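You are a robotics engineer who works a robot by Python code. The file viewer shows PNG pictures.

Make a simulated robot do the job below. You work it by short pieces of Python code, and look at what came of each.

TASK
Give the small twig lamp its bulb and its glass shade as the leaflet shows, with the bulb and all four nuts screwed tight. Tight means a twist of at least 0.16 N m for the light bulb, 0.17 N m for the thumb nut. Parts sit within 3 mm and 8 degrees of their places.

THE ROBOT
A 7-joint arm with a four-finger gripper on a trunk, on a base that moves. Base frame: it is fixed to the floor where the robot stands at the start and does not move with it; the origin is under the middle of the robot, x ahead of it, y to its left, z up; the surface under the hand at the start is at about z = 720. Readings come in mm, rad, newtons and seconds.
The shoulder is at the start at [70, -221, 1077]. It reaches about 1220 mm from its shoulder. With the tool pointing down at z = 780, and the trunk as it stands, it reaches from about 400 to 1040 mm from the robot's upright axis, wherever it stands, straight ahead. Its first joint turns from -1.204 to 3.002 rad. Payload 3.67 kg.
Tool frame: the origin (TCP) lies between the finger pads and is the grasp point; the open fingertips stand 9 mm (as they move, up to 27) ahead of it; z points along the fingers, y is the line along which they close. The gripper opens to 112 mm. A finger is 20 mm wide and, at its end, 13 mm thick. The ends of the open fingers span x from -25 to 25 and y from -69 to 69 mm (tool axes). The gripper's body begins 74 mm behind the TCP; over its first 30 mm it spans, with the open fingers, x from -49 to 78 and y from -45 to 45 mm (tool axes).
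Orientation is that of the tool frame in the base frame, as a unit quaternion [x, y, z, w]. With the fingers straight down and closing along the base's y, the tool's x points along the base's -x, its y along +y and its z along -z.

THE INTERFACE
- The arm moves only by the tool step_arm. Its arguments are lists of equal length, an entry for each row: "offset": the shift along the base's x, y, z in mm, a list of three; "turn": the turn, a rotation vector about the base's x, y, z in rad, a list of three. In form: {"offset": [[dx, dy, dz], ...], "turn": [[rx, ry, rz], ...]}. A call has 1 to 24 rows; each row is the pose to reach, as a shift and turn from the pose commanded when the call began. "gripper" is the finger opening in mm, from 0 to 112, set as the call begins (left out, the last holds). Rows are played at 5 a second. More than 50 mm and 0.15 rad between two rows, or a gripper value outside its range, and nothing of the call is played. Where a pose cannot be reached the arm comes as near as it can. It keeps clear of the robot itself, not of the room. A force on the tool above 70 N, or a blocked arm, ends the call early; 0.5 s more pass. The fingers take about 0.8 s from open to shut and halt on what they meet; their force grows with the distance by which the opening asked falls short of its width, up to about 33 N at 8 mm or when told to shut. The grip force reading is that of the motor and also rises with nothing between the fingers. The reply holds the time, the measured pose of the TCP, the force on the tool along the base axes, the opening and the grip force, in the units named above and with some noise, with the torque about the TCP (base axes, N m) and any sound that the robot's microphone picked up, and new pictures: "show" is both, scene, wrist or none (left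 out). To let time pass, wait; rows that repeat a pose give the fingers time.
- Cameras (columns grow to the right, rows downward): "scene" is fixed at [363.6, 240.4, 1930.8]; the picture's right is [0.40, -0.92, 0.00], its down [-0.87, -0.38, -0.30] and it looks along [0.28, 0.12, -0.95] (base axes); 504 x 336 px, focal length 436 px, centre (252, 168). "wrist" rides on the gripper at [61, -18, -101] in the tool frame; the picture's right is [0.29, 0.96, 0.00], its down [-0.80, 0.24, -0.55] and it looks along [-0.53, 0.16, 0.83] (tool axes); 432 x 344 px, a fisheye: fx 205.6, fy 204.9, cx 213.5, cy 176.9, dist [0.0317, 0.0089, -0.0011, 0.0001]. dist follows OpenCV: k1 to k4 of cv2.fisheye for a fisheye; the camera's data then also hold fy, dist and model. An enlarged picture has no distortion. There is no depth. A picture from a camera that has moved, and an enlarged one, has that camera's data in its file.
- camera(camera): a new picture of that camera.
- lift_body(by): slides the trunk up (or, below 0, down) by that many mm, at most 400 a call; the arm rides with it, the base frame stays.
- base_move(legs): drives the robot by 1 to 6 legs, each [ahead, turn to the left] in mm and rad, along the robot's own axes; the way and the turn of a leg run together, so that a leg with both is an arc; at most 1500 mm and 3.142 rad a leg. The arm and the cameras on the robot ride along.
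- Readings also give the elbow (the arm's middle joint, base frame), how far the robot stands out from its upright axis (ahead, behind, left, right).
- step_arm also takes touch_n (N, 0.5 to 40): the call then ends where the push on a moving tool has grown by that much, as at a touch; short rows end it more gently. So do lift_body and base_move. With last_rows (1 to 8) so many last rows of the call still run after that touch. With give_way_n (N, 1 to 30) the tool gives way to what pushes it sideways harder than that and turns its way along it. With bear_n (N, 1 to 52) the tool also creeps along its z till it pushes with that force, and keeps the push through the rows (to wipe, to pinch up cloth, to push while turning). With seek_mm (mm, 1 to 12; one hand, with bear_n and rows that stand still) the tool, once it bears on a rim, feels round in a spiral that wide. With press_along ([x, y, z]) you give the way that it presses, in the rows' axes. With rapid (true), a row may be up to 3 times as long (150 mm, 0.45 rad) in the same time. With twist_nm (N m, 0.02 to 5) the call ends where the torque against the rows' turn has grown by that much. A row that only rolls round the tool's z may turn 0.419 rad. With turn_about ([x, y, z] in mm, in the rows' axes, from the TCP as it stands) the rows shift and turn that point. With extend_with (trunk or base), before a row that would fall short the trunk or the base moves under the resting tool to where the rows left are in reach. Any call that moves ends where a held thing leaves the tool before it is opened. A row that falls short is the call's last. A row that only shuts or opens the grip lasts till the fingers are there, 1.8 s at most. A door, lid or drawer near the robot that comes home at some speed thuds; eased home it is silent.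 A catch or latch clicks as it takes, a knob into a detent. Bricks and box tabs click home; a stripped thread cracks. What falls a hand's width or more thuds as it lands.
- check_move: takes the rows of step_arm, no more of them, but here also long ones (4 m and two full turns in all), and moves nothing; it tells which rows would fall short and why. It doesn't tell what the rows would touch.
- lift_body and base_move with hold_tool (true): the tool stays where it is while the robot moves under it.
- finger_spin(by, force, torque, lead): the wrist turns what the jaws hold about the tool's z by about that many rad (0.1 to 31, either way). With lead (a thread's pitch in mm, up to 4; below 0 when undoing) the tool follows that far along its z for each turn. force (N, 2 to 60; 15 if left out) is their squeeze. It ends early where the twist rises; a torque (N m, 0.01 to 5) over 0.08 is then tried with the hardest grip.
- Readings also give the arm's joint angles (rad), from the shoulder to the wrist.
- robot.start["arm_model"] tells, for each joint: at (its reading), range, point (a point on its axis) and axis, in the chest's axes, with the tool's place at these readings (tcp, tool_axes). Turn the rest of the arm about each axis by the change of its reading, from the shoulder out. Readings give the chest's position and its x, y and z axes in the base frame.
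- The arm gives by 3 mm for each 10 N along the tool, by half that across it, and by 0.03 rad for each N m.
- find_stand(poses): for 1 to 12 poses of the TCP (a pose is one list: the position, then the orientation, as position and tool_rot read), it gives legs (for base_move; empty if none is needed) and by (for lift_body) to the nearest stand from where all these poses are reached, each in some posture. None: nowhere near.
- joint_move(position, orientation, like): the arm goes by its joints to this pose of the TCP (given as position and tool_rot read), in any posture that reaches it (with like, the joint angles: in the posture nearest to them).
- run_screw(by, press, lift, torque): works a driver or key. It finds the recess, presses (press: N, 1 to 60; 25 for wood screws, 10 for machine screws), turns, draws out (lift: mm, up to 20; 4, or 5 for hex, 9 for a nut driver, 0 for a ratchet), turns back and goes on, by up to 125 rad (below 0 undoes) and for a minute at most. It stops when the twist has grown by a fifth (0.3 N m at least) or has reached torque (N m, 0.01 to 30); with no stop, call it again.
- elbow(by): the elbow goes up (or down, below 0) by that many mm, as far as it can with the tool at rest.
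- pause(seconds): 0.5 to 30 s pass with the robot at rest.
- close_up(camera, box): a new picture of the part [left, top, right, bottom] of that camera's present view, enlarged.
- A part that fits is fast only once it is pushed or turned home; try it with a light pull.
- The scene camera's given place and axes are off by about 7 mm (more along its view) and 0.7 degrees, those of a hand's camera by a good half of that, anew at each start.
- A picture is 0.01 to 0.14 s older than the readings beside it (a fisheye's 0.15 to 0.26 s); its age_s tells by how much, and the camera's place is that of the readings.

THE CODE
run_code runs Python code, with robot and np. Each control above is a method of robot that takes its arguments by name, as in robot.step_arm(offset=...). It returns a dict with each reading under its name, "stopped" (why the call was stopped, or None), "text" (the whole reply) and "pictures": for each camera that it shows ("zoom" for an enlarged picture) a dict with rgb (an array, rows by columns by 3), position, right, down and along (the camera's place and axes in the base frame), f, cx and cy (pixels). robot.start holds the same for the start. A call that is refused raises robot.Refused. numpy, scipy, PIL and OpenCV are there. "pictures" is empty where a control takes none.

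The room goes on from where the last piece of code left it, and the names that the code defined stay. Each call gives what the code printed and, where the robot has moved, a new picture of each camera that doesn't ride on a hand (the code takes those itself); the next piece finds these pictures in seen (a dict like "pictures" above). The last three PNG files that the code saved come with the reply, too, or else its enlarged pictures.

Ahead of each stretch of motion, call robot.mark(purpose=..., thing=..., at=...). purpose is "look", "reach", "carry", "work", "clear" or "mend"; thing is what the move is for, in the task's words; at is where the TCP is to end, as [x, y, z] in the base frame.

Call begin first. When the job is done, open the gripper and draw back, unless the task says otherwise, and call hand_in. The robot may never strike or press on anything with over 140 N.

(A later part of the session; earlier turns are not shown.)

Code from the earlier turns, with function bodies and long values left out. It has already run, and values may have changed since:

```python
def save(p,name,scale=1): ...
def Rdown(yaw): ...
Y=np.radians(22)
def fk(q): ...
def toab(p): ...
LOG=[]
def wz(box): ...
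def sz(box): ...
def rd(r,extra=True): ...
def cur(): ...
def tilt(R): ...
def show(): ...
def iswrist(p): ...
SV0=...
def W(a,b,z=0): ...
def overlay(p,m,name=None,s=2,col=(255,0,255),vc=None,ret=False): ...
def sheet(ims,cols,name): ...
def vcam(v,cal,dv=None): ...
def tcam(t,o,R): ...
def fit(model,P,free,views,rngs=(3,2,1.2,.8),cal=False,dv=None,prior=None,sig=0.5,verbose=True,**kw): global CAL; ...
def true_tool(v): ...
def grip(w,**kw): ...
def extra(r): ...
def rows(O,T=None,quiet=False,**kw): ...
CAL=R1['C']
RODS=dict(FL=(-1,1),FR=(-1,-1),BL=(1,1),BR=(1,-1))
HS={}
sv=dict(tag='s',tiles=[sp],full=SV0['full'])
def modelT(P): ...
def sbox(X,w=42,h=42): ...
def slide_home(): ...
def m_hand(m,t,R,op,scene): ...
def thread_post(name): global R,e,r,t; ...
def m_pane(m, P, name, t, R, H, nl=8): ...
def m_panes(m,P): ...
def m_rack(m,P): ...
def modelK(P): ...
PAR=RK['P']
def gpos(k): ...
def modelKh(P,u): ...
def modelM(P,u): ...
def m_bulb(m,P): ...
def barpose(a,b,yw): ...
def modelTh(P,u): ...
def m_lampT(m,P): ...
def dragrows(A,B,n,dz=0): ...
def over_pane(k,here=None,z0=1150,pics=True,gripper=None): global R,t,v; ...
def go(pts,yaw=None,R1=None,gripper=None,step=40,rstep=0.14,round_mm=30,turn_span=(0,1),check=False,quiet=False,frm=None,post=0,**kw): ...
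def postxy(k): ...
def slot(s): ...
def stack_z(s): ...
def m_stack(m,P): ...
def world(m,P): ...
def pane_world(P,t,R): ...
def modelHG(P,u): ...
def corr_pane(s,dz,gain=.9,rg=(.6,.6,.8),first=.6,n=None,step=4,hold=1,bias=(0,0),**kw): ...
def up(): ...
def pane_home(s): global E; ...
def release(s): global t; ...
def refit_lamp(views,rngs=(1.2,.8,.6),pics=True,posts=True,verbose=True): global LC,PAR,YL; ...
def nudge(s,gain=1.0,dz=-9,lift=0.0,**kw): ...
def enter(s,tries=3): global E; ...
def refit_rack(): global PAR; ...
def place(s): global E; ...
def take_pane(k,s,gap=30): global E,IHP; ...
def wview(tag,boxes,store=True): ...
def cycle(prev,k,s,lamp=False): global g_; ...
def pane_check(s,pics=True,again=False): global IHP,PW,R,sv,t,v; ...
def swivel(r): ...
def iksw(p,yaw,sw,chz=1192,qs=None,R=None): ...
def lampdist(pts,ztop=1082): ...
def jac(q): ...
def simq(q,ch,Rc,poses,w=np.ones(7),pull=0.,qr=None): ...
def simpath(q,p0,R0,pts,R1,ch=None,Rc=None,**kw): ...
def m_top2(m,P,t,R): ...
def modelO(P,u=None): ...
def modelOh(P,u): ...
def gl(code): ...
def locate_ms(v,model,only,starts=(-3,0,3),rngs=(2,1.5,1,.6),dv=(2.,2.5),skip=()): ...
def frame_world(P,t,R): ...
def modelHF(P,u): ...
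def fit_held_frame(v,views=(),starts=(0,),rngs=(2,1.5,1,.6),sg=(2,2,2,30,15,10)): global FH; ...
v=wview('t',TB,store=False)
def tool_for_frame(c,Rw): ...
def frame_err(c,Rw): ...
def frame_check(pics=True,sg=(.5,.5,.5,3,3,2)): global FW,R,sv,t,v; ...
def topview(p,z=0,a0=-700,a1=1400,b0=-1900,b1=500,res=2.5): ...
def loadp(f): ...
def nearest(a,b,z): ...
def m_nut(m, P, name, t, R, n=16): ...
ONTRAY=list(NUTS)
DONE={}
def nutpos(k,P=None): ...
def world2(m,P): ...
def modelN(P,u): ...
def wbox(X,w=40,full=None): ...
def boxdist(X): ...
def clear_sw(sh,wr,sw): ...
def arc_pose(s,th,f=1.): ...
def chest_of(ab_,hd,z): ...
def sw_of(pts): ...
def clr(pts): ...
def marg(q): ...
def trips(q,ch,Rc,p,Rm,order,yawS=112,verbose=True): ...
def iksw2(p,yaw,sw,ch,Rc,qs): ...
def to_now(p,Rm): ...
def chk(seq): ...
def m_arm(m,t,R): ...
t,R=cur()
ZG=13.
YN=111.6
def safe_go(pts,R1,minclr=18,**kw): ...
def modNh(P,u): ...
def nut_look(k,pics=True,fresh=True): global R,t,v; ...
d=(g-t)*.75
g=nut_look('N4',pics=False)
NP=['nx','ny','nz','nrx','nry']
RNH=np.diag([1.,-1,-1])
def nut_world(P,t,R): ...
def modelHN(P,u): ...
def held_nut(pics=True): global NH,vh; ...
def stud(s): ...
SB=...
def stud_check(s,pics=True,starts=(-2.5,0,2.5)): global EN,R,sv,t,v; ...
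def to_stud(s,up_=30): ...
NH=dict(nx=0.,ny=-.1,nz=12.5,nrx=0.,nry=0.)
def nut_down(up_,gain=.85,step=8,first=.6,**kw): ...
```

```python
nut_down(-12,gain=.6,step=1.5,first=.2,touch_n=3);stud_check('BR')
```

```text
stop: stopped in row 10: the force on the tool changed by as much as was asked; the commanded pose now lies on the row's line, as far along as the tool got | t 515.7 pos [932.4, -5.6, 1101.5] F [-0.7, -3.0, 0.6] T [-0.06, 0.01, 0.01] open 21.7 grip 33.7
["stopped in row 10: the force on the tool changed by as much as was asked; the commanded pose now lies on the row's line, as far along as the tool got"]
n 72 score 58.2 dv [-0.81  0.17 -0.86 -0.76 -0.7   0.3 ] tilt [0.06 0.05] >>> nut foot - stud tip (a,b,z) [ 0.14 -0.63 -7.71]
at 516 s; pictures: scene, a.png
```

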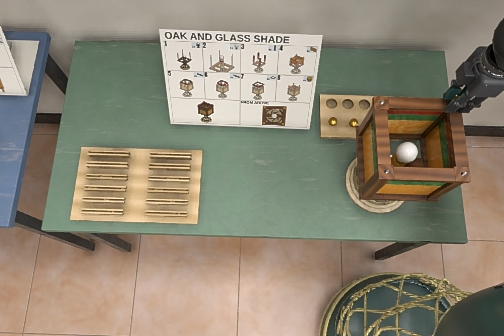

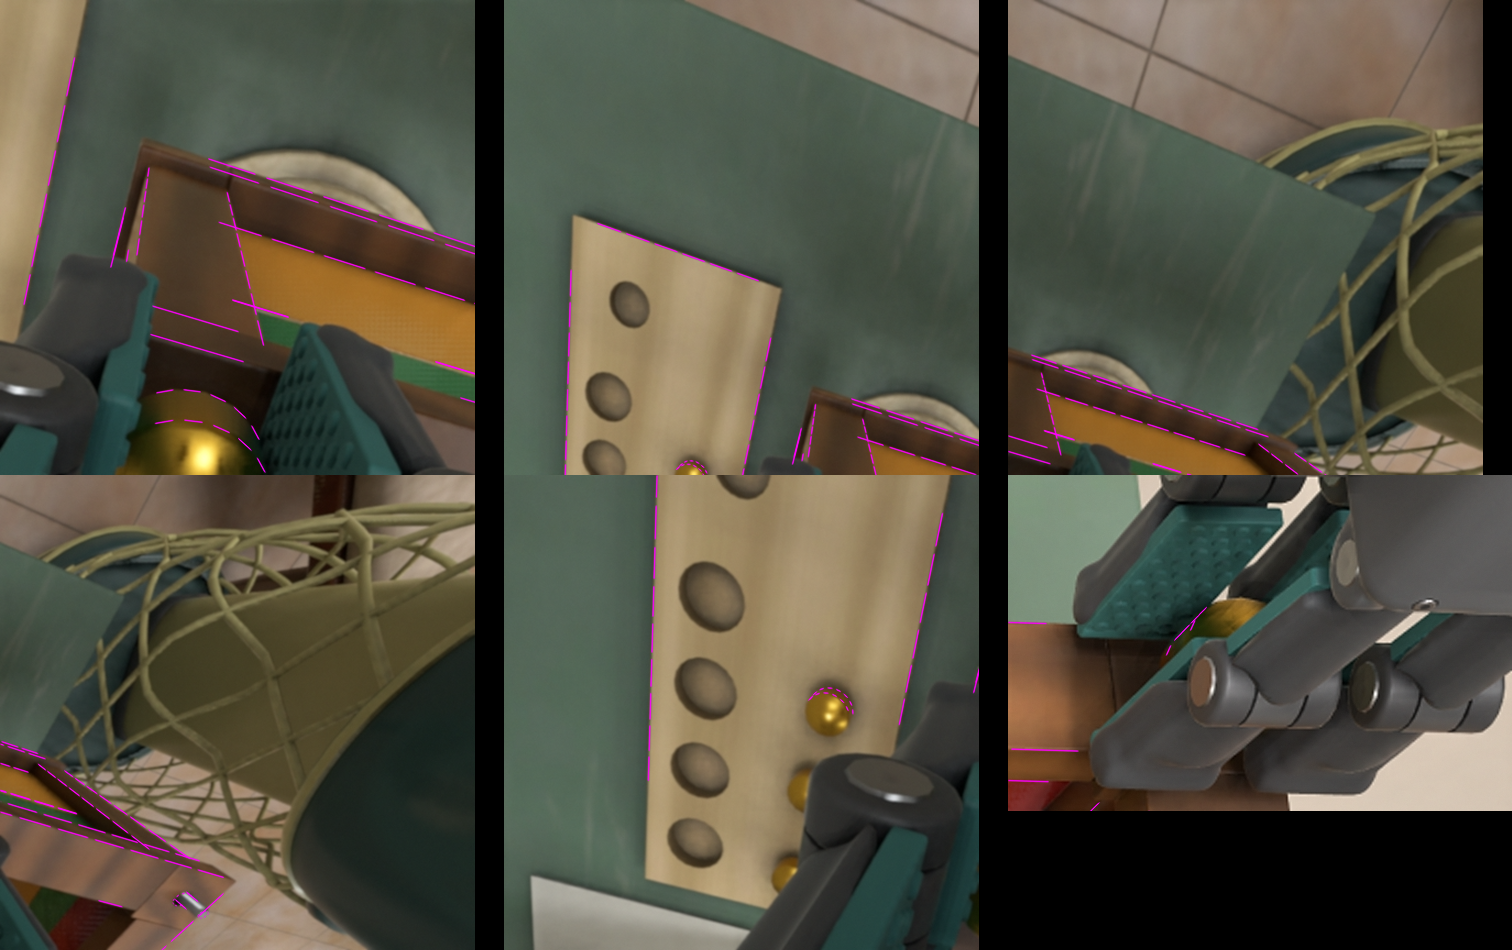

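```python
for r_,c in LOG:
    if 25<r_['clock']<70: print(r_['clock'],r_['position'],r_['ft_force'],r_['ft_torque'],r_['opening'],r_['joint angles'][6],'|',r_['text'].split('\n')[-2:] if 'chest axes' not in r_['text'].split('\n')[-1] else '')
print(LOG[-1][0]['text'])
held_nut()
```

```text
27.5 [825.1, 36.4, 997.2] [3.0, -0.4, -0.1] [-0.02, 0.02, -0.01] 46.1 -0.663 | ['chest axes: [[0.7558, 0.6548, -0.0003], [-0.6548, 0.7558, 0.0009], [0.0008, -0.0005, 1.0]]', "stopped in row 10: the force on the tool changed by as much as was asked; the commanded pose now lies on the row's line, as far along as the tool got"]
45.3 [825.5, 36.5, 994.9] [-0.3, 0.2, 0.8] [0.01, 0.0, 0.01] 67.1 2.499 | ['fingers rolled: 6.301', 'strokes: 3']
67.4 [825.5, 36.0, 995.2] [0.4, -0.8, 0.4] [-0.04, 0.01, 0.02] 67.4 1.396 | ['strokes: 3', 'stopped: the twist at the wrist rose to the torque asked for']
clock: 515.7
position: [932.4, -5.6, 1101.5]
tool_rot: [0.827, -0.562, 0.001, -0.001]
ft_force: [-0.7, -3.0, 0.6]
ft_torque: [-0.06, 0.01, 0.01]
opening: 21.7
grasp_force: 33.7
joint angles: [2.26, 0.628, 1.063, 2.142, -1.129, -1.248, 0.068]
elbow: [1101.4, -434.4, 1462.5]
joints allow a turn about the tool's z of: [4.189, -3.142]
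trunk travel left (down, up): [-643.0, 197.0]
robot x, y, heading: [453.4, -332.3, 0.713]
stands out: [631.0, 280.0, 300.0, 594.0]
chest position: [454.3, -335.7, 1195.3]
chest axes: [[0.7529, 0.6582, 0.0001], [-0.6582, 0.7529, 0.0005], [0.0003, -0.0004, 1.0]]
stopped in row 10: the force on the tool changed by as much as was asked; the commanded pose now lies on the row's line, as far along as the tool got
n [25] med [0.81]
nx=0.17(0.10), ny=-1.02(0.06), nz=10.96(0.24), nrx=-30.32(9.10), nry=87.32(6.82)
at 516 s; pictures: b.png
```

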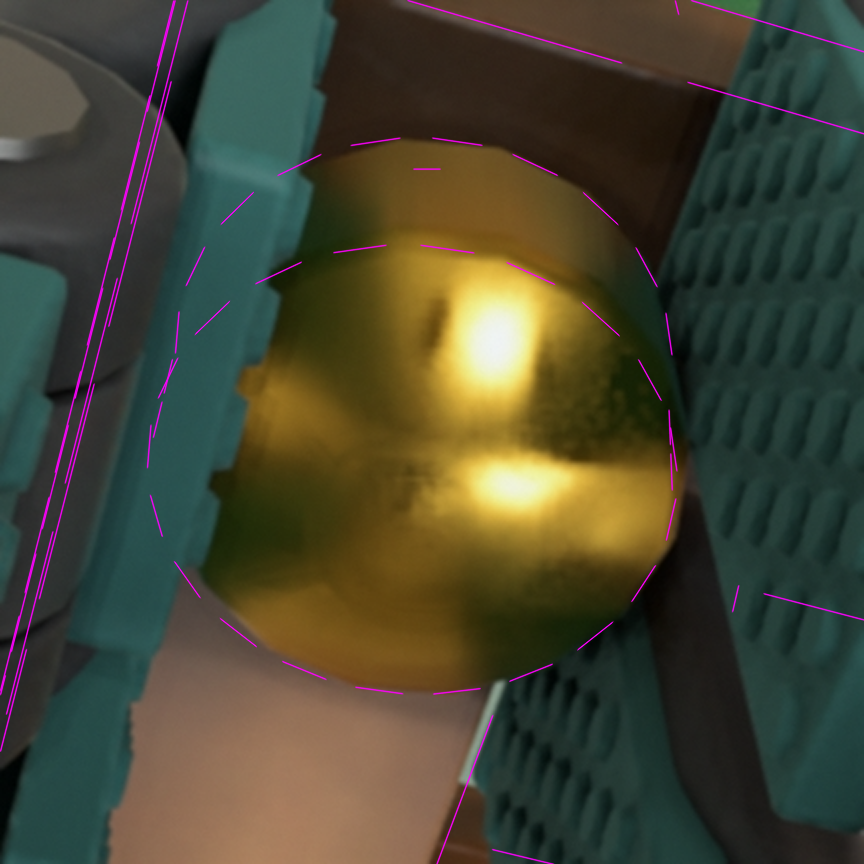

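```python
NH=dict(nx=0.,ny=-.1,nz=12.5,nrx=0.,nry=0.)
robot.mark(purpose='work',thing='thumb nut',at=(stud('BR')+[0,0,30.5-11.2]).tolist())
r=robot.finger_spin(by=31,force=15,torque=.24,lead=1.0);rd(r);print(r['text'])
show();pw=robot.camera(camera='wrist')['pictures']['wrist'];save(pw,'b.png',2)
save(sz(sbox(stud('BR'),48,36)),'a.png',2)
```

```text
stop: None | t 574.7 pos [933.9, -3.7, 1097.7] F [-0.3, -0.6, -1.0] T [0.02, 0.02, 0.01] open 52.4 grip 0.1
clock: 574.7
position: [933.9, -3.7, 1097.7]
tool_rot: [0.817, 0.577, -0.002, -0.004]
ft_force: [-0.3, -0.6, -1.0]
mean force: [0.18, 0.31, -0.23]
ft_torque: [0.02, 0.02, 0.01]
opening: 52.4
grasp_force: 0.1
joint angles: [2.862, -0.276, 0.166, 2.143, 0.347, -0.702, 2.599]
elbow: [684.3, -232.0, 1665.6]
trunk travel left (down, up): [-642.0, 198.0]
robot x, y, heading: [453.5, -332.4, 0.713]
stands out: [645.0, 280.0, 300.0, 304.0]
chest position: [453.9, -335.2, 1195.3]
chest axes: [[0.7528, 0.6582, 0.0], [-0.6582, 0.7528, -0.0001], [0.0, 0.0001, 1.0]]
fingers rolled: 16.406
strokes: 6
tcp [ 934.1    -3.14 1097.87] ab [ 864.91 -352.83 1097.87] yaw -109.49 tilt [-0.27  0.16]
at 575 s; pictures: scene, b.png, a.png
```

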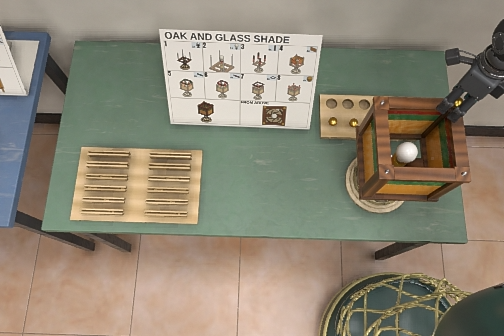

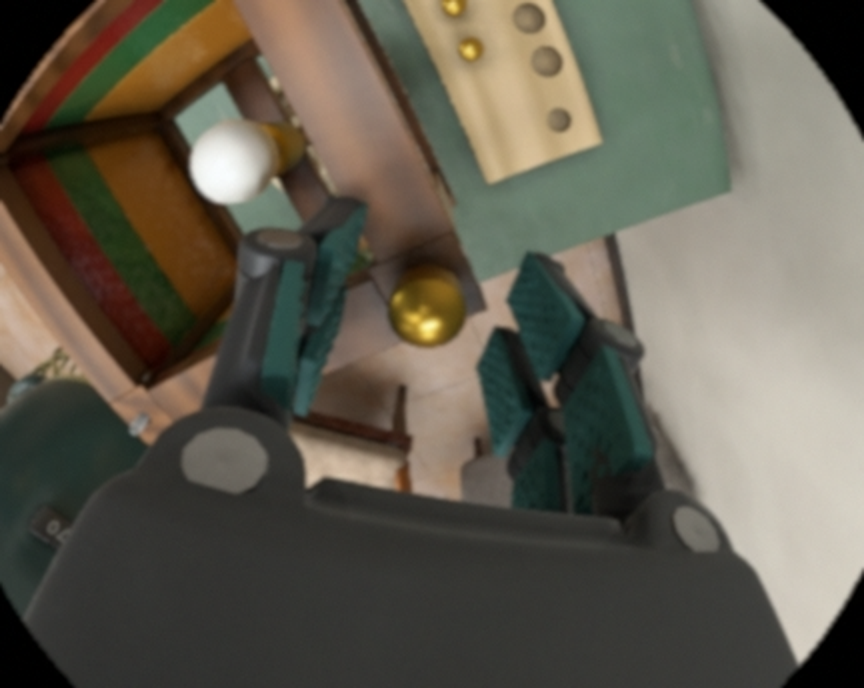

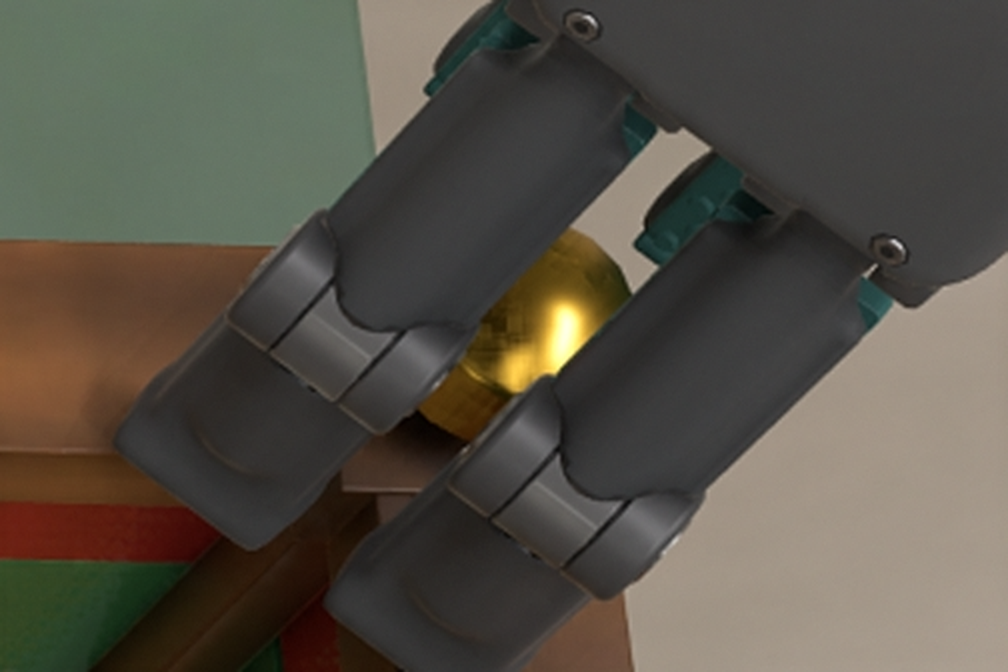

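```python
def nut_height(s,pics=True,z0=1086.):
    global v,t,R
    t,R=cur();HS.update(t=t,R=R);pw=robot.camera(camera='wrist')['pictures']['wrist'];i,j=RODS[s]
    bx=[wbox(stud(s)+[0,0,5],64,pw)]+[[x,y,x+120,y+120] for y in(0,100) for x in(20,110,200,290)]
    v=wview('n',bx,store=False);DONE.pop(s,None)
    def mod(P,u):
        m=M();world2(m,P);m_nut(m,P,'cur',stud(s)*[1,1,0]+W(P['ca'],P['cb'],P['cz']),np.eye(3),n=20);m_hand(m,*true_tool(u),LOG[-1][0]['opening'],not iswrist(u['full']));return m.done()
    Q=dict(PAR);Q.update(ca=0.,cb=0.,cz=z0);best=None
    for da,db in[(0,0),(2.5,0),(-2.5,0),(0,2.5),(0,-2.5)]:
        v['dv']=np.r_[W(da,db,0),0,0,0]
        F0=fit(mod,Q,[],[v],rngs=(2,1.5,1,.6),dv=(2,2.5),verbose=False,only=['top','hole','tip','stud','tray','lamp','N','D']);sc=np.sum(1/(1+(F0['rs'][0]/.8)**2))
        if best is None or sc>best[0]: best=(sc,F0)
    v['dv']=best[1]['D'][0];t,R=true_tool(v);sv=dict(tag='s',tiles=[sz(sbox(stud(s)+[0,0,5],24,18))],full=SV0['full'])
    print('loc',round(best[0],1),v['dv'],'tcp - stud',toab(t-stud(s)),'tilt',tilt(R))
    F_=fit(mod,Q,['cz','ca','cb'],[v,sv],rngs=(2,1.2,.7,.5),only=['curT','curB'],prior=dict(ca=(0,.3),cb=(0,.3),cz=(z0,3)))
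    DONE[s]=F_['P']['cz'];print('gap under the nut',round(DONE[s]-PAR['Nh']-PAR['Fz'],2))
    if pics: sheet([overlay(x,F_['m'][0],s=1.1,ret=True,vc=tcam(x,*vcam(v,CAL,v['dv']))) for x in [v['tiles'][i] for i in(0,2,3,5,6)]]+[overlay(sv['tiles'][0],F_['m'][1],s=1,ret=True)],3,'a.png')
nut_height('BR')
```

```text
loc 110.9 [-1.04  0.42  0.09  0.23  0.2  -0.35] tcp - stud [ 0.46  1.42 19.22] tilt [-0.28  0.17]
n [27, 0] med [0.52, None]
cz=1085.73(0.19), ca=-0.21(0.05), cb=0.91(0.09)
gap under the nut 0.17
at 575 s; pictures: a.png
```

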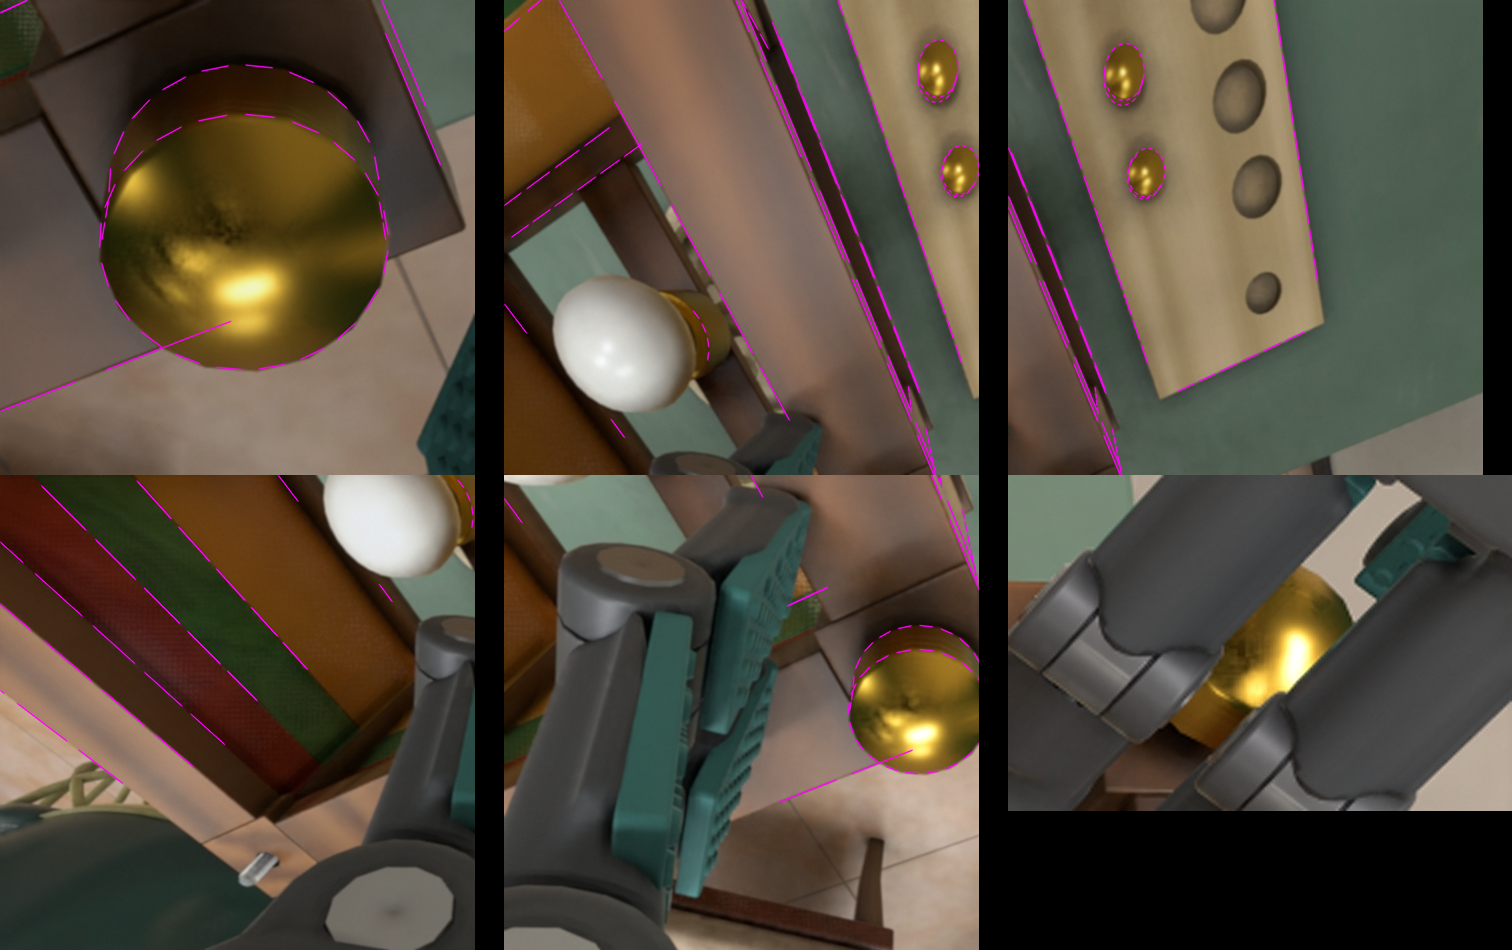

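```python
r=robot.finger_spin(by=16,force=15,torque=.24,lead=1.0);rd(r);print(r['text'])
show();nut_height('BR')
```

```text
stop: the twist at the wrist rose to the torque asked for | t 598.4 pos [933.3, -6.3, 1096.6] F [0.3, -0.1, 0.1] T [0.01, 0.02, 0.03] open 32.2 grip 0.0
clock: 598.4
position: [933.3, -6.3, 1096.6]
tool_rot: [0.268, 0.963, 0.001, -0.007]
ft_force: [0.3, -0.1, 0.1]
mean force: [-0.15, 0.17, 0.46]
ft_torque: [0.01, 0.02, 0.03]
opening: 32.2
grasp_force: 0.0
joint angles: [2.77, 0.061, 0.374, 2.145, -0.272, -0.686, 1.805]
elbow: [831.2, -323.4, 1668.8]
trunk travel left (down, up): [-643.0, 197.0]
robot x, y, heading: [453.5, -332.4, 0.713]
stands out: [648.0, 280.0, 300.0, 319.0]
chest position: [454.3, -335.4, 1195.0]
chest axes: [[0.7528, 0.6582, -0.0001], [-0.6582, 0.7528, 0.0002], [0.0002, -0.0001, 1.0]]
fingers rolled: 2.042
strokes: 3
stopped: the twist at the wrist rose to the torque asked for
tcp [ 934.21   -4.56 1096.73] ab [ 864.48 -354.19 1096.73] yaw -31.05 tilt [-0.66  0.4 ]
loc 70.5 [-0.99  1.19  0.42 -1.12  1.46  5.04] tcp - stud [ 0.4   0.93 18.36] tilt [-0.74  0.33]
n [18, 0] med [0.41, None]
cz=1085.42(0.25), ca=0.67(0.09), cb=1.14(0.08)
gap under the nut -0.14
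at 598 s; pictures: scene, a.png
```

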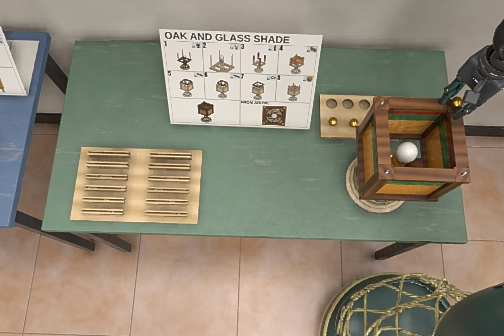

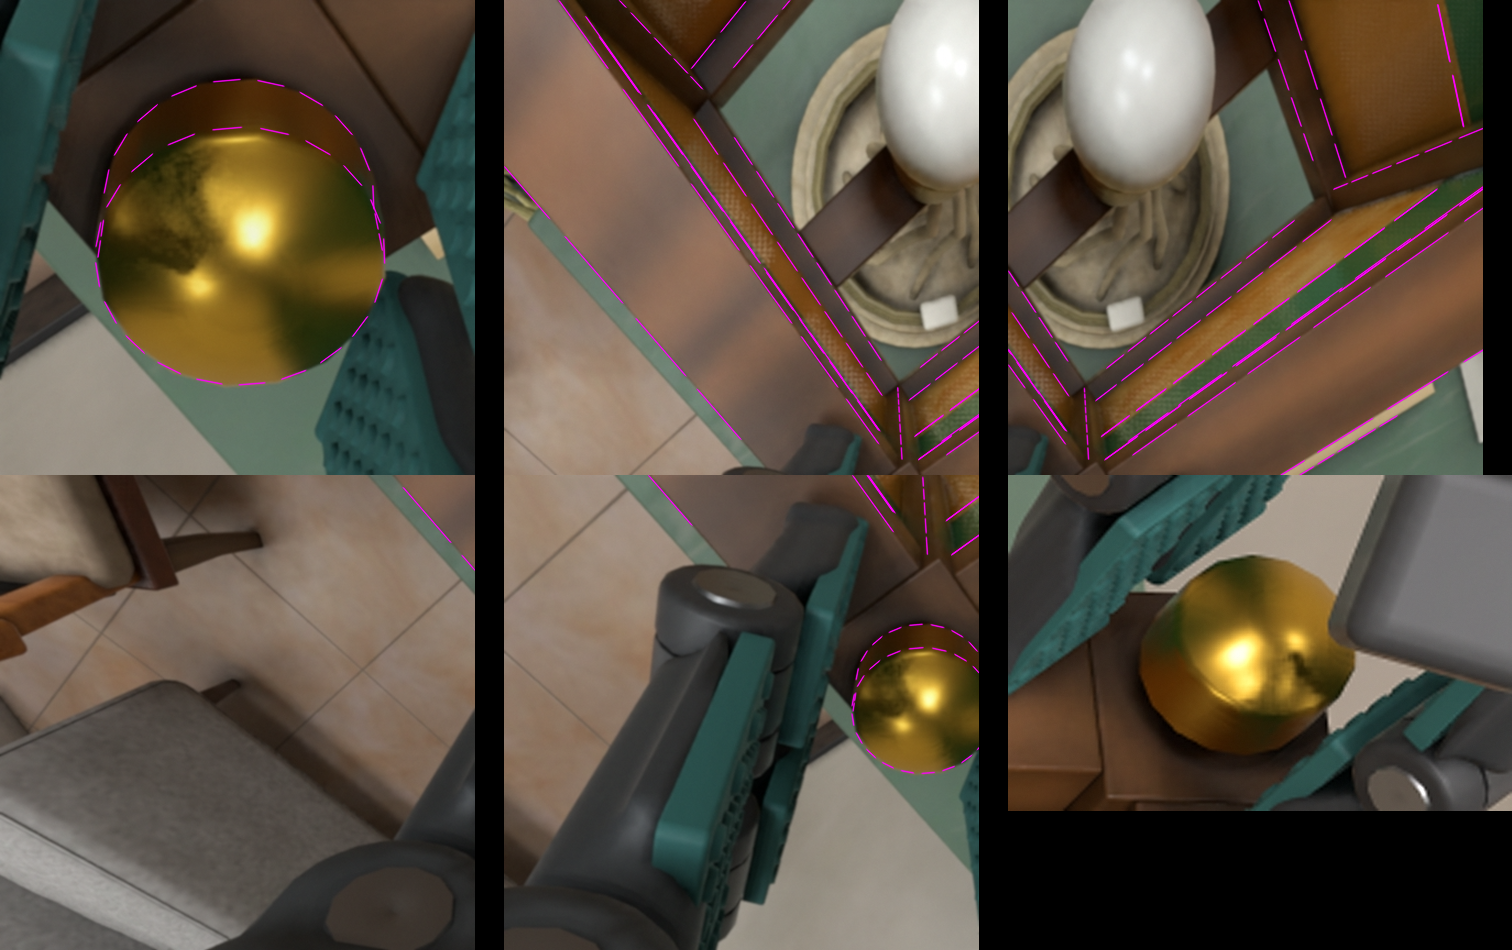

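```python
def plan_back(k,z0=1170.,z1=1170.,sw=62):
    r_=LOG[-1][0];ch=np.array(r_['chest position']);Rc=np.array(r_['chest axes']).T;t_,R_=cur();G=toab(nutpos(k))
    qa=simq(r_['joint angles'],ch,Rc,[(t_+[0,0,(z0-t_[2])*f],R_) for f in np.linspace(0,1,6)])[-1][0]
    p1=W(G[0]+12,G[1],z1);qb,e=iksw2(p1,YN,sw,ch,Rc,np.array([2.2,.4,1.1,1.7,-1.05,-1.35,-.05]))
    tr=[]
    for f in np.linspace(0,1,11):
        a,b,pts=fk(qa+(qb-qa)*f);p=Rc@a+ch;tr.append(np.r_[toab(p),np.degrees(np.arccos(-(Rc@b)[2,2])),clr(pts@Rc.T+ch)])
    print(qa.round(2),qb.round(2),round(e,2));print(np.round(tr));return p1,qb
p1,qb=plan_back('N2')
```

```text
code155:7: RuntimeWarning: invalid value encountered in arccos
  a,b,pts=fk(qa+(qb-qa)*f);p=Rc@a+ch;tr.append(np.r_[toab(p),np.degrees(np.arccos(-(Rc@b)[2,2])),clr(pts@Rc.T+ch)])
[ 2.86  0.1   0.4   2.09 -0.25 -0.84  1.79] [ 2.15  0.37  1.18  1.65 -1.04 -1.4  -0.11] 0.0
[[ 864. -354. 1170.    1.  258.]
 [ 864. -331. 1162.    2.  251.]
 [ 864. -309. 1157.    4.  245.]
 [ 867. -289. 1154.    5.  242.]
 [ 872. -270. 1153.    5.  241.]
 [ 881. -253. 1154.    5.  242.]
 [ 892. -237. 1156.    5.  245.]
 [ 906. -225. 1159.    4.  250.]
 [ 924. -216. 1163.    3.  256.]
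 [ 946. -210. 1167.    1.  264.]
 [ 971. -208. 1170.   nan  273.]]
at 598 s; pictures: none, as the robot has not moved
```

```python
def to_nut(k,sw=62):
    t_,R_=cur();robot.mark(purpose='clear',thing='thumb nut',at=[float(t_[0]),float(t_[1]),1165.])
    dz=1165-t_[2];r=rows([[0,0,dz*f] for f in(.2,.65,1)],quiet=True,gripper=40);assert r['stopped'] is None
    robot.mark(purpose='reach',thing='thumb nut',at=(nutpos(k)+[0,0,ZG]).tolist())
    r_=LOG[-1][0];ch=np.array(r_['chest position']);Rc=np.array(r_['chest axes']).T;G=toab(nutpos(k));p1=W(G[0]+12,G[1],1165.)
    qb,e=iksw2(p1,YN,sw,ch,Rc,np.array([2.2,.4,1.1,1.7,-1.05,-1.35,-.05]));qa=np.array(r_['joint angles'])
    zmin=min((Rc@fk(qa+(qb-qa)*f)[0]+ch)[2] for f in np.linspace(0,1,21));print('lowest on the way',round(zmin));assert e<1 and zmin>1125
    r=robot.joint_move(position=p1.tolist(),orientation=Rdown(np.radians(YN)).as_quat().tolist(),like=qb.tolist());rd(r);extra(r);show();print(r['joint angles'],qb.round(2),'swivel',round(swivel(r)[0]));assert r['stopped'] is None
    safe_go([W(G[0]+9,G[1],900),W(G[0]+2,G[1]+1,G[2]+ZG+27)],Rdown(np.radians(YN)).as_matrix(),step=44,round_mm=40,post=1)
    return nut_look(k)
DONE['BR']=1085.6
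g=to_nut('N2')
```

```text
stop: None | t 599.6 pos [934.5, -4.3, 1165.4] F [-0.4, 0.4, 0.4] T [-0.01, -0.02, 0.02] open 39.7 grip 0.1
lowest on the way 1148
stop: None | t 603.0 pos [978.5, 169.7, 1164.3] F [-0.4, -0.5, -0.6] T [0.04, -0.04, 0.0] open 39.7 grip 0.0
tcp [ 979.53  170.79 1164.81] ab [ 972.19 -208.59 1164.81] yaw 111.75 tilt [-0.03 -0.16]
[2.119, 0.386, 1.216, 1.656, -1.073, -1.421, -0.089] [ 2.15  0.37  1.18  1.65 -1.05 -1.39 -0.1 ] swivel 64
rows 10 forearm clearance 30 q end [ 1.75  0.3   0.97  1.68 -1.44 -1.01  0.07] marg 0.62
stop: None | t 605.5 pos [966.8, 167.8, 793.4] F [-0.4, 0.3, 0.0] T [0.01, -0.01, 0.03] open 39.7 grip 0.1
tcp [966.35 168.39 793.14] ab [ 959.07 -205.87  793.14] yaw 111.58 tilt [-0.16  0.12]
q [1.759, 0.295, 0.962, 1.689, -1.431, -1.004, 0.07] elbow [1106.5, -216.1, 1266.8]
clearance now 30
n 78 med 0.38 dv [-0.76  0.28  0.13  0.18 -2.08  0.02] tilt [-0.04  0.13] nut shift [ 0.04 -0.16  0.  ] grasp - tcp [  0.02  -3.07 -26.41]
at 606 s; pictures: scene, a.png
```

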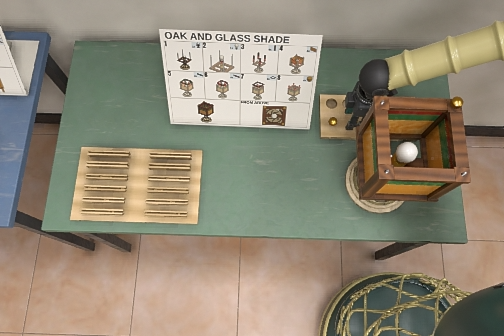

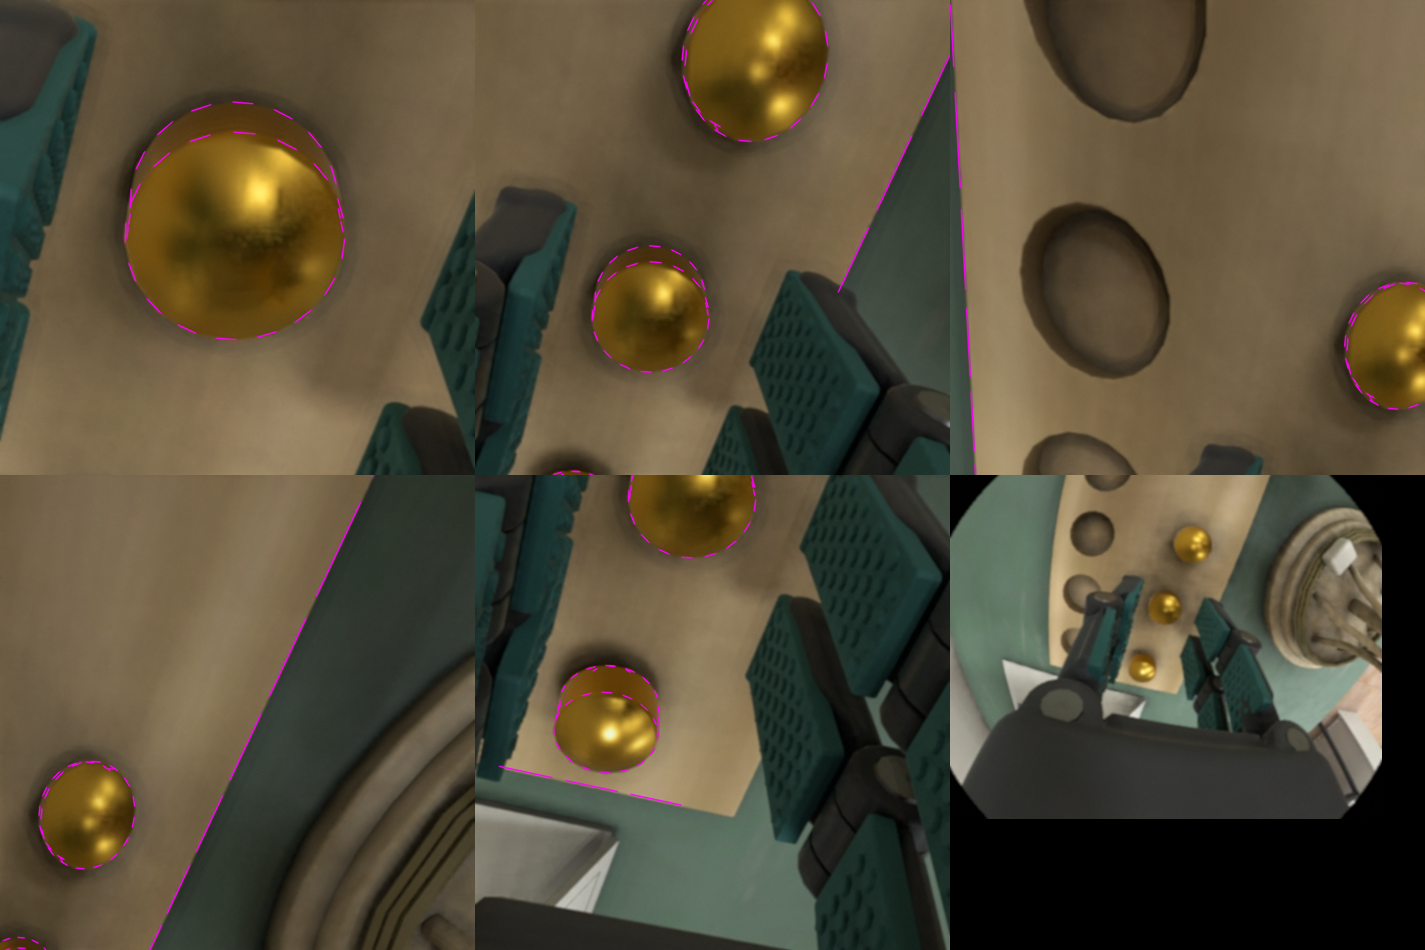

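```python
def take_nut(k,bias=(-.7,0)):
    global g,NH
    d=g-t;d[:2]*=.75;d+=W(*bias,0)
    r=rows([d*[.45,.45,.25],d*[.85,.85,.55],d*[1,1,.8],d*[1,1,.95],d,d],quiet=True,touch_n=4,gripper=34);assert r['stopped'] is None
    g=nut_look(k,pics=False)
    if np.linalg.norm((g-t)[:2])>1.15 or abs((g-t)[2])>1.3:
        d=(g-t)*.8;r=rows([d,d],quiet=True,gripper=30.5);g=nut_look(k,pics=False)
    assert np.linalg.norm((g-t)[:2])<1.6
    dz=(g-t)[2];r=grip(0,quiet=True);assert 20<r['opening']<24
    ONTRAY.remove(k);held_nut();print('expected nz',ZG-dz);NH=dict(nx=0.,ny=-.1,nz=float(np.clip(.5*(NH['nz']+ZG-dz),11.5,14.5)),nrx=0.,nry=0.)
take_nut('N2')
```

```text
stop: None | t 607.1 pos [967.4, 164.0, 768.4] F [0.2, 0.2, 0.2] T [-0.02, 0.02, 0.01] open 33.8 grip 0.1
n 62 med 0.51 dv [-2.07  0.51  0.81 -0.14 -1.24 -0.18] tilt [-0.14  0.17] nut shift [ 0.01 -0.18  0.  ] grasp - tcp [-0.26  0.93 -1.79]
stop: None | t 607.7 pos [966.4, 164.8, 766.1] F [-0.1, 0.7, -0.3] T [-0.01, 0.0, -0.03] open 30.4 grip 0.0
n 50 med 0.45 dv [-1.18  0.86  0.12  0.04 -1.3  -0.87] tilt [-0.06  0.21] nut shift [0.02 0.03 0.  ] grasp - tcp [ 0.96  0.02 -0.57]
stop: None | t 608.3 pos [965.5, 163.6, 766.6] F [-0.5, -0.5, 0.0] T [-0.02, 0.0, 0.0] open 22.1 grip 32.6
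['mean force: [0.09, -0.11, -0.3]']
n [25] med [0.79]
nx=-0.16(0.11), ny=-0.10(0.07), nz=12.90(0.26), nrx=15.47(8.42), nry=56.22(7.52)
expected nz 13.57333044064876
at 608 s; pictures: scene, b.png
```

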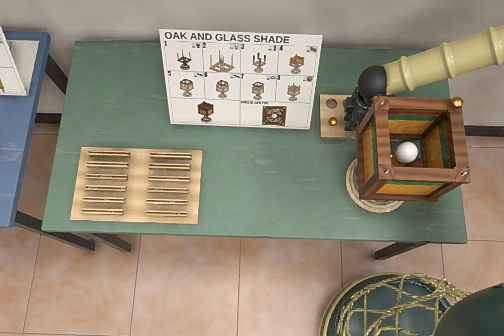

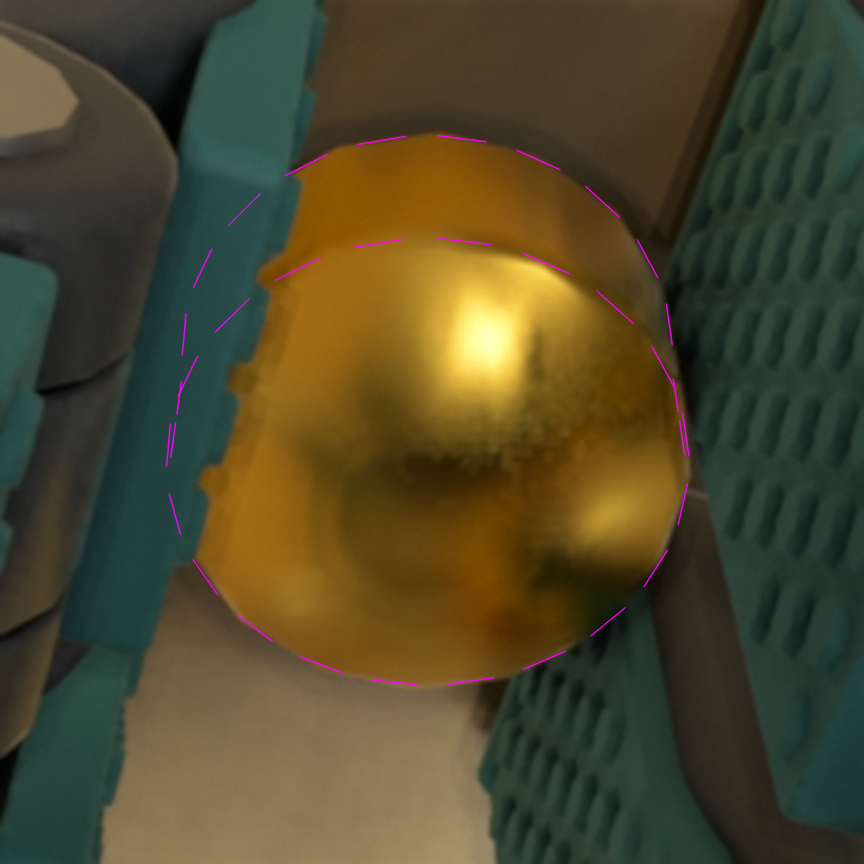

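```python
to_stud('FL')
```

```text
rows 16 forearm clearance 29 q end [ 2.25  0.26  1.3   2.08 -1.   -1.22  0.39] marg 0.43
stop: None | t 612.1 pos [724.2, 87.5, 1139.6] F [-0.4, 0.7, -0.6] T [-0.01, -0.04, 0.01] open 22.1 grip 32.2
tcp [ 724.43   88.56 1139.25] ab [ 704.86 -189.27 1139.25] yaw 111.57 tilt [ 0.17 -0.08]
q [2.244, 0.253, 1.299, 2.077, -1.011, -1.222, 0.401] elbow [1020.6, -260.0, 1509.2]
clearance now 228
n 96 score 60.6 dv [-0.07  0.93 -0.23 -2.42  0.29  3.08] tilt [ 0.15 -0.22] >>> nut foot - stud tip (a,b,z) [ 0.32  3.68 28.89]
at 612 s; pictures: scene, a.png
```

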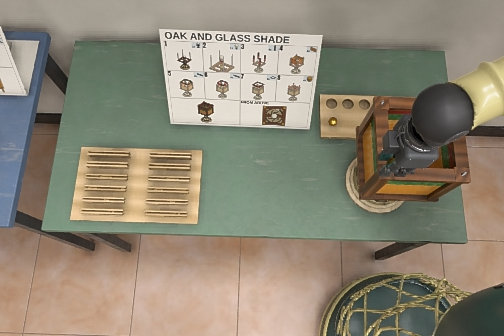

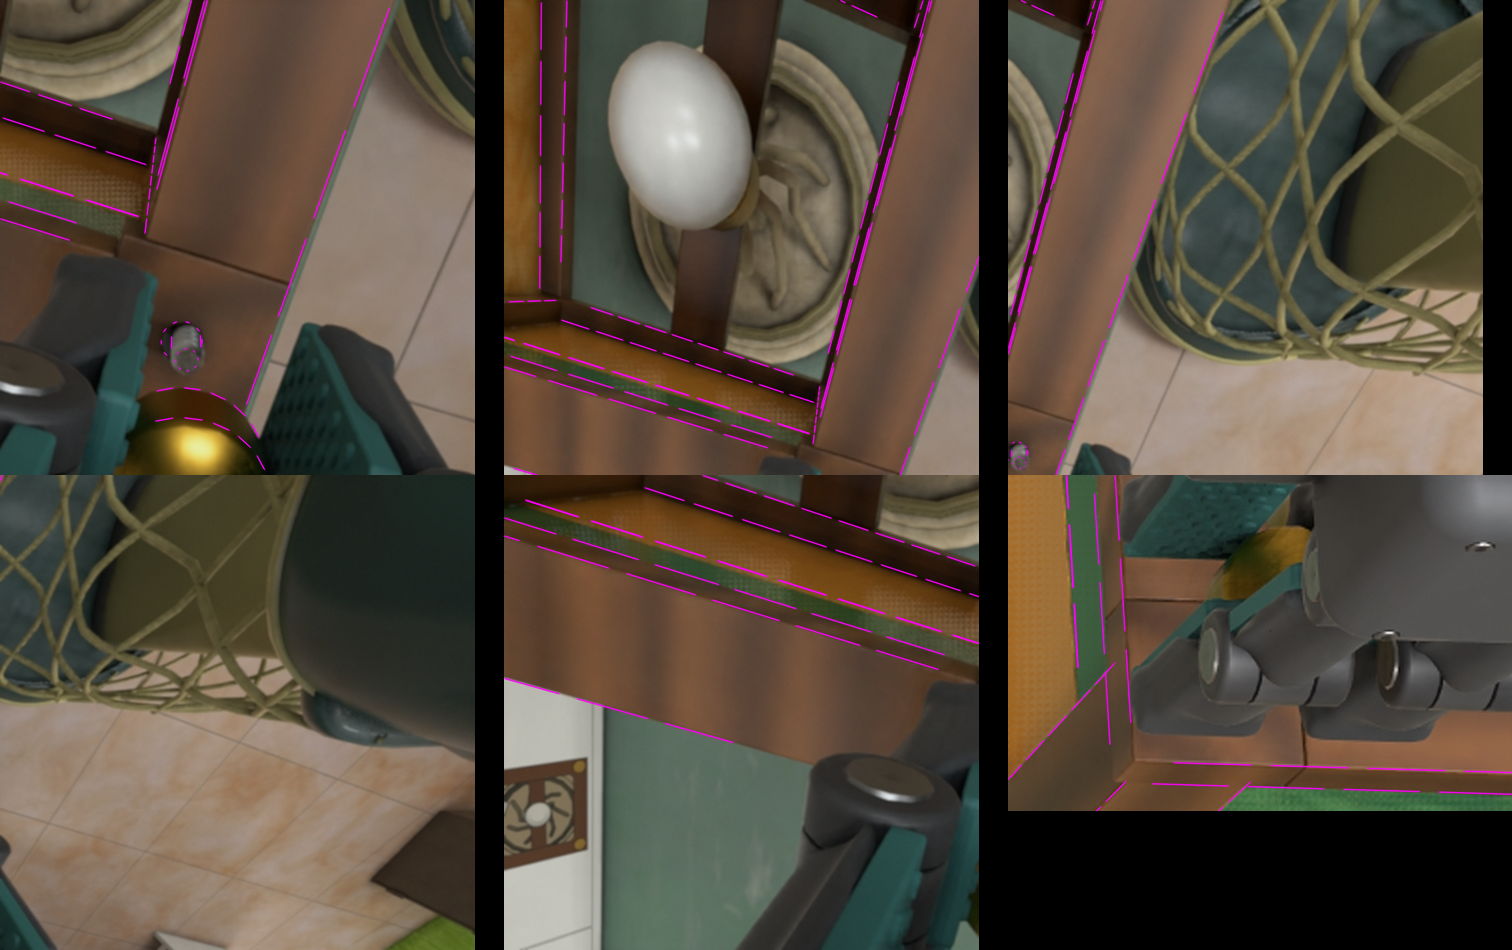

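```python
def tip_check(s):
    # where the tip is seen, against where the model has it (at the tip's height)
    p=wz(wbox(stud(s),24,v['full']));vc=tcam(p,*vcam(v,CAL,v['dv']));u=dict(tag='t',tiles=[p],full=v['full'],dv=v['dv'],mask=np.zeros((344,432),bool))
    def mod(P):
        m=M();m.at('tp',stud(s)+W(P['x'],P['y'],0),np.eye(3));m.circ((0,0,0),P['r'],14);return m.done()
    F_=fit(mod,dict(x=0.,y=0.,r=2.0),['x','y','r'],[u],rngs=(.7,.5,.35),prior=dict(r=(2.0,.1)),minc=1.5);overlay(p,F_['m'][0],'b.png',s=1.3,vc=vc);return W(F_['P']['x'],F_['P']['y'],0)
dt=tip_check('FL');print(toab(dt))
if np.linalg.norm(dt)<.5:
    nut_down(5.5,gain=.75);stud_check('FL')
```

```text
n [13] med [0.42]
x=-0.11(0.05), y=0.16(0.05), r=1.99(0.03)
[-0.11  0.16  0.  ]
stop: None | t 613.1 pos [725.7, 83.9, 1114.0] F [0.0, -0.1, -1.1] T [0.01, 0.03, 0.0] open 22.1 grip 33.0
n 71 score 45.6 dv [-0.92  0.48  1.67 -2.59 -0.68  1.79] tilt [ 0.18 -0.22] >>> nut foot - stud tip (a,b,z) [ 0.64 -0.33  5.87]
at 613 s; pictures: scene, b.png, a.png
```

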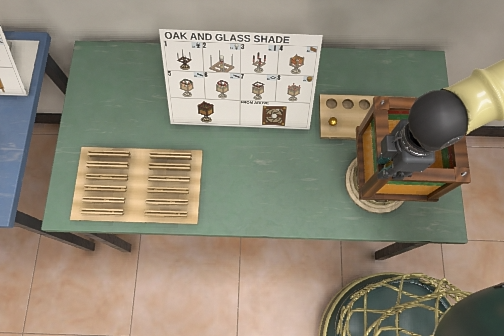

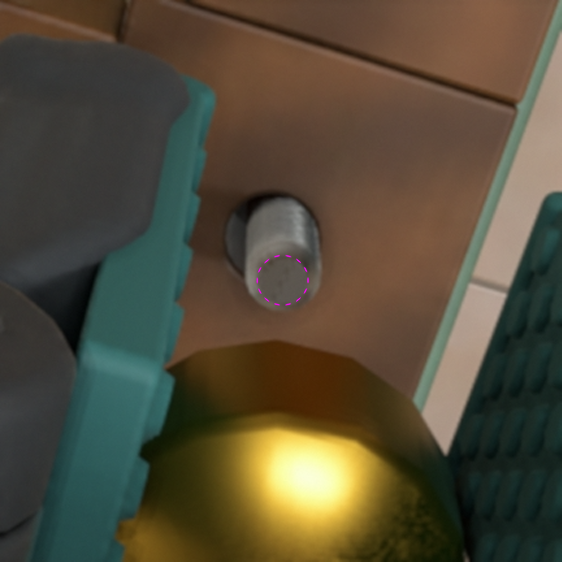

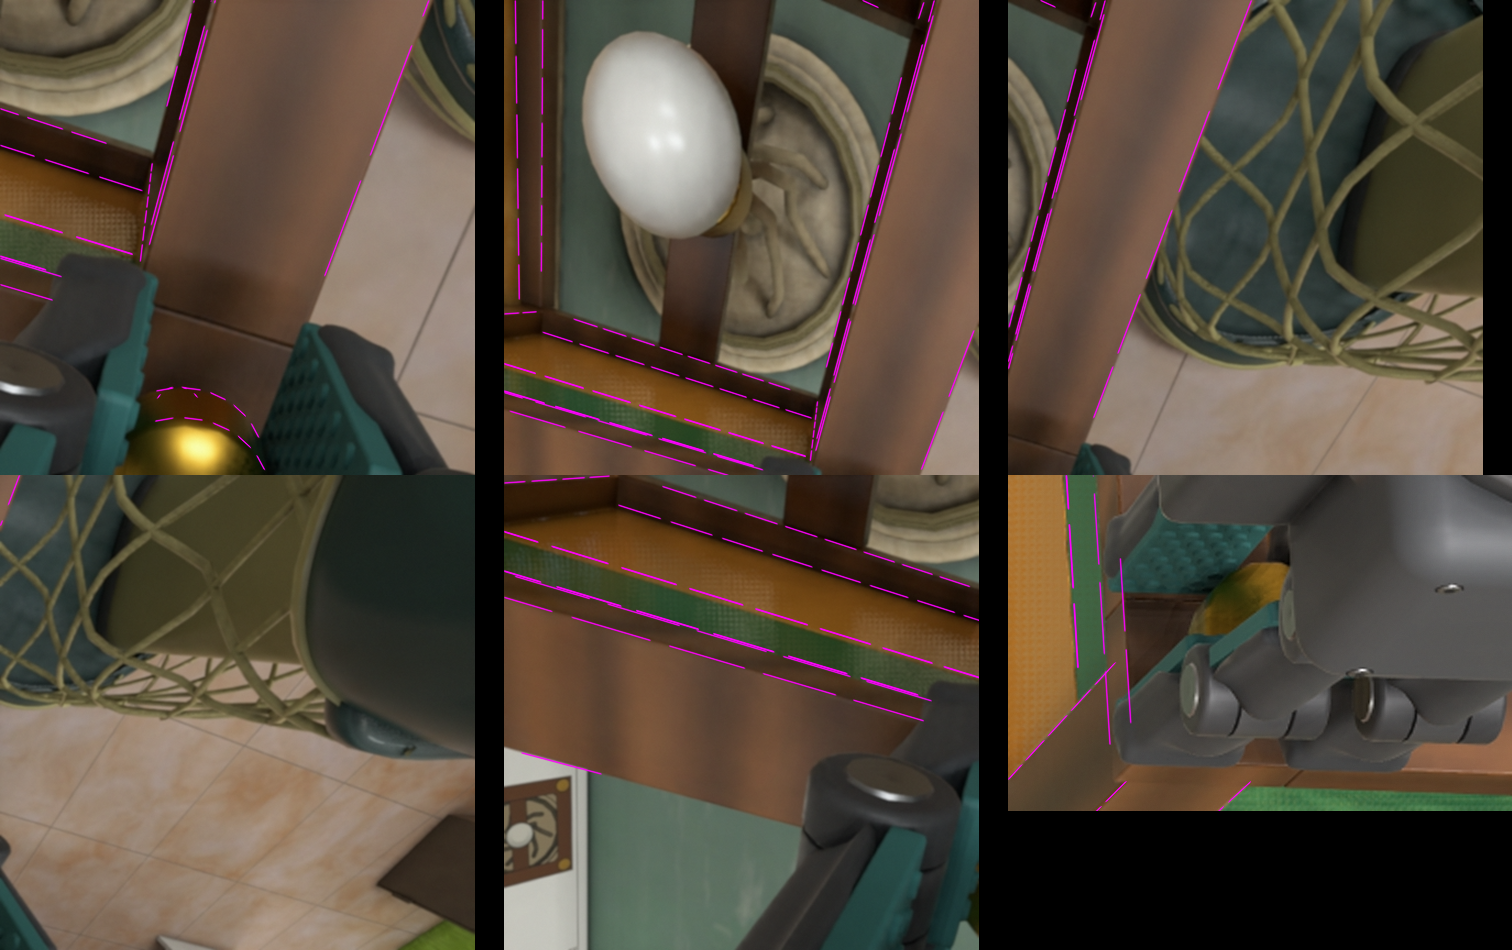

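```python
nut_down(-11,gain=.55,step=1.5,first=.2,touch_n=3);stud_check('FL')
```

```text
stop: stopped in row 5: the force on the tool changed by as much as was asked; the commanded pose now lies on the row's line, as far along as the tool got | t 614.7 pos [726.6, 82.8, 1110.8] F [-1.0, 0.5, 0.8] T [0.0, 0.05, -0.01] open 22.1 grip 33.1
["stopped in row 5: the force on the tool changed by as much as was asked; the commanded pose now lies on the row's line, as far along as the tool got"]
n 66 score 42.4 dv [-0.9   1.57  0.73 -1.25 -1.48  1.95] tilt [ 0.1  -0.19] >>> nut foot - stud tip (a,b,z) [ 0.37 -1.18 -0.19]
at 615 s; pictures: scene, a.png
```

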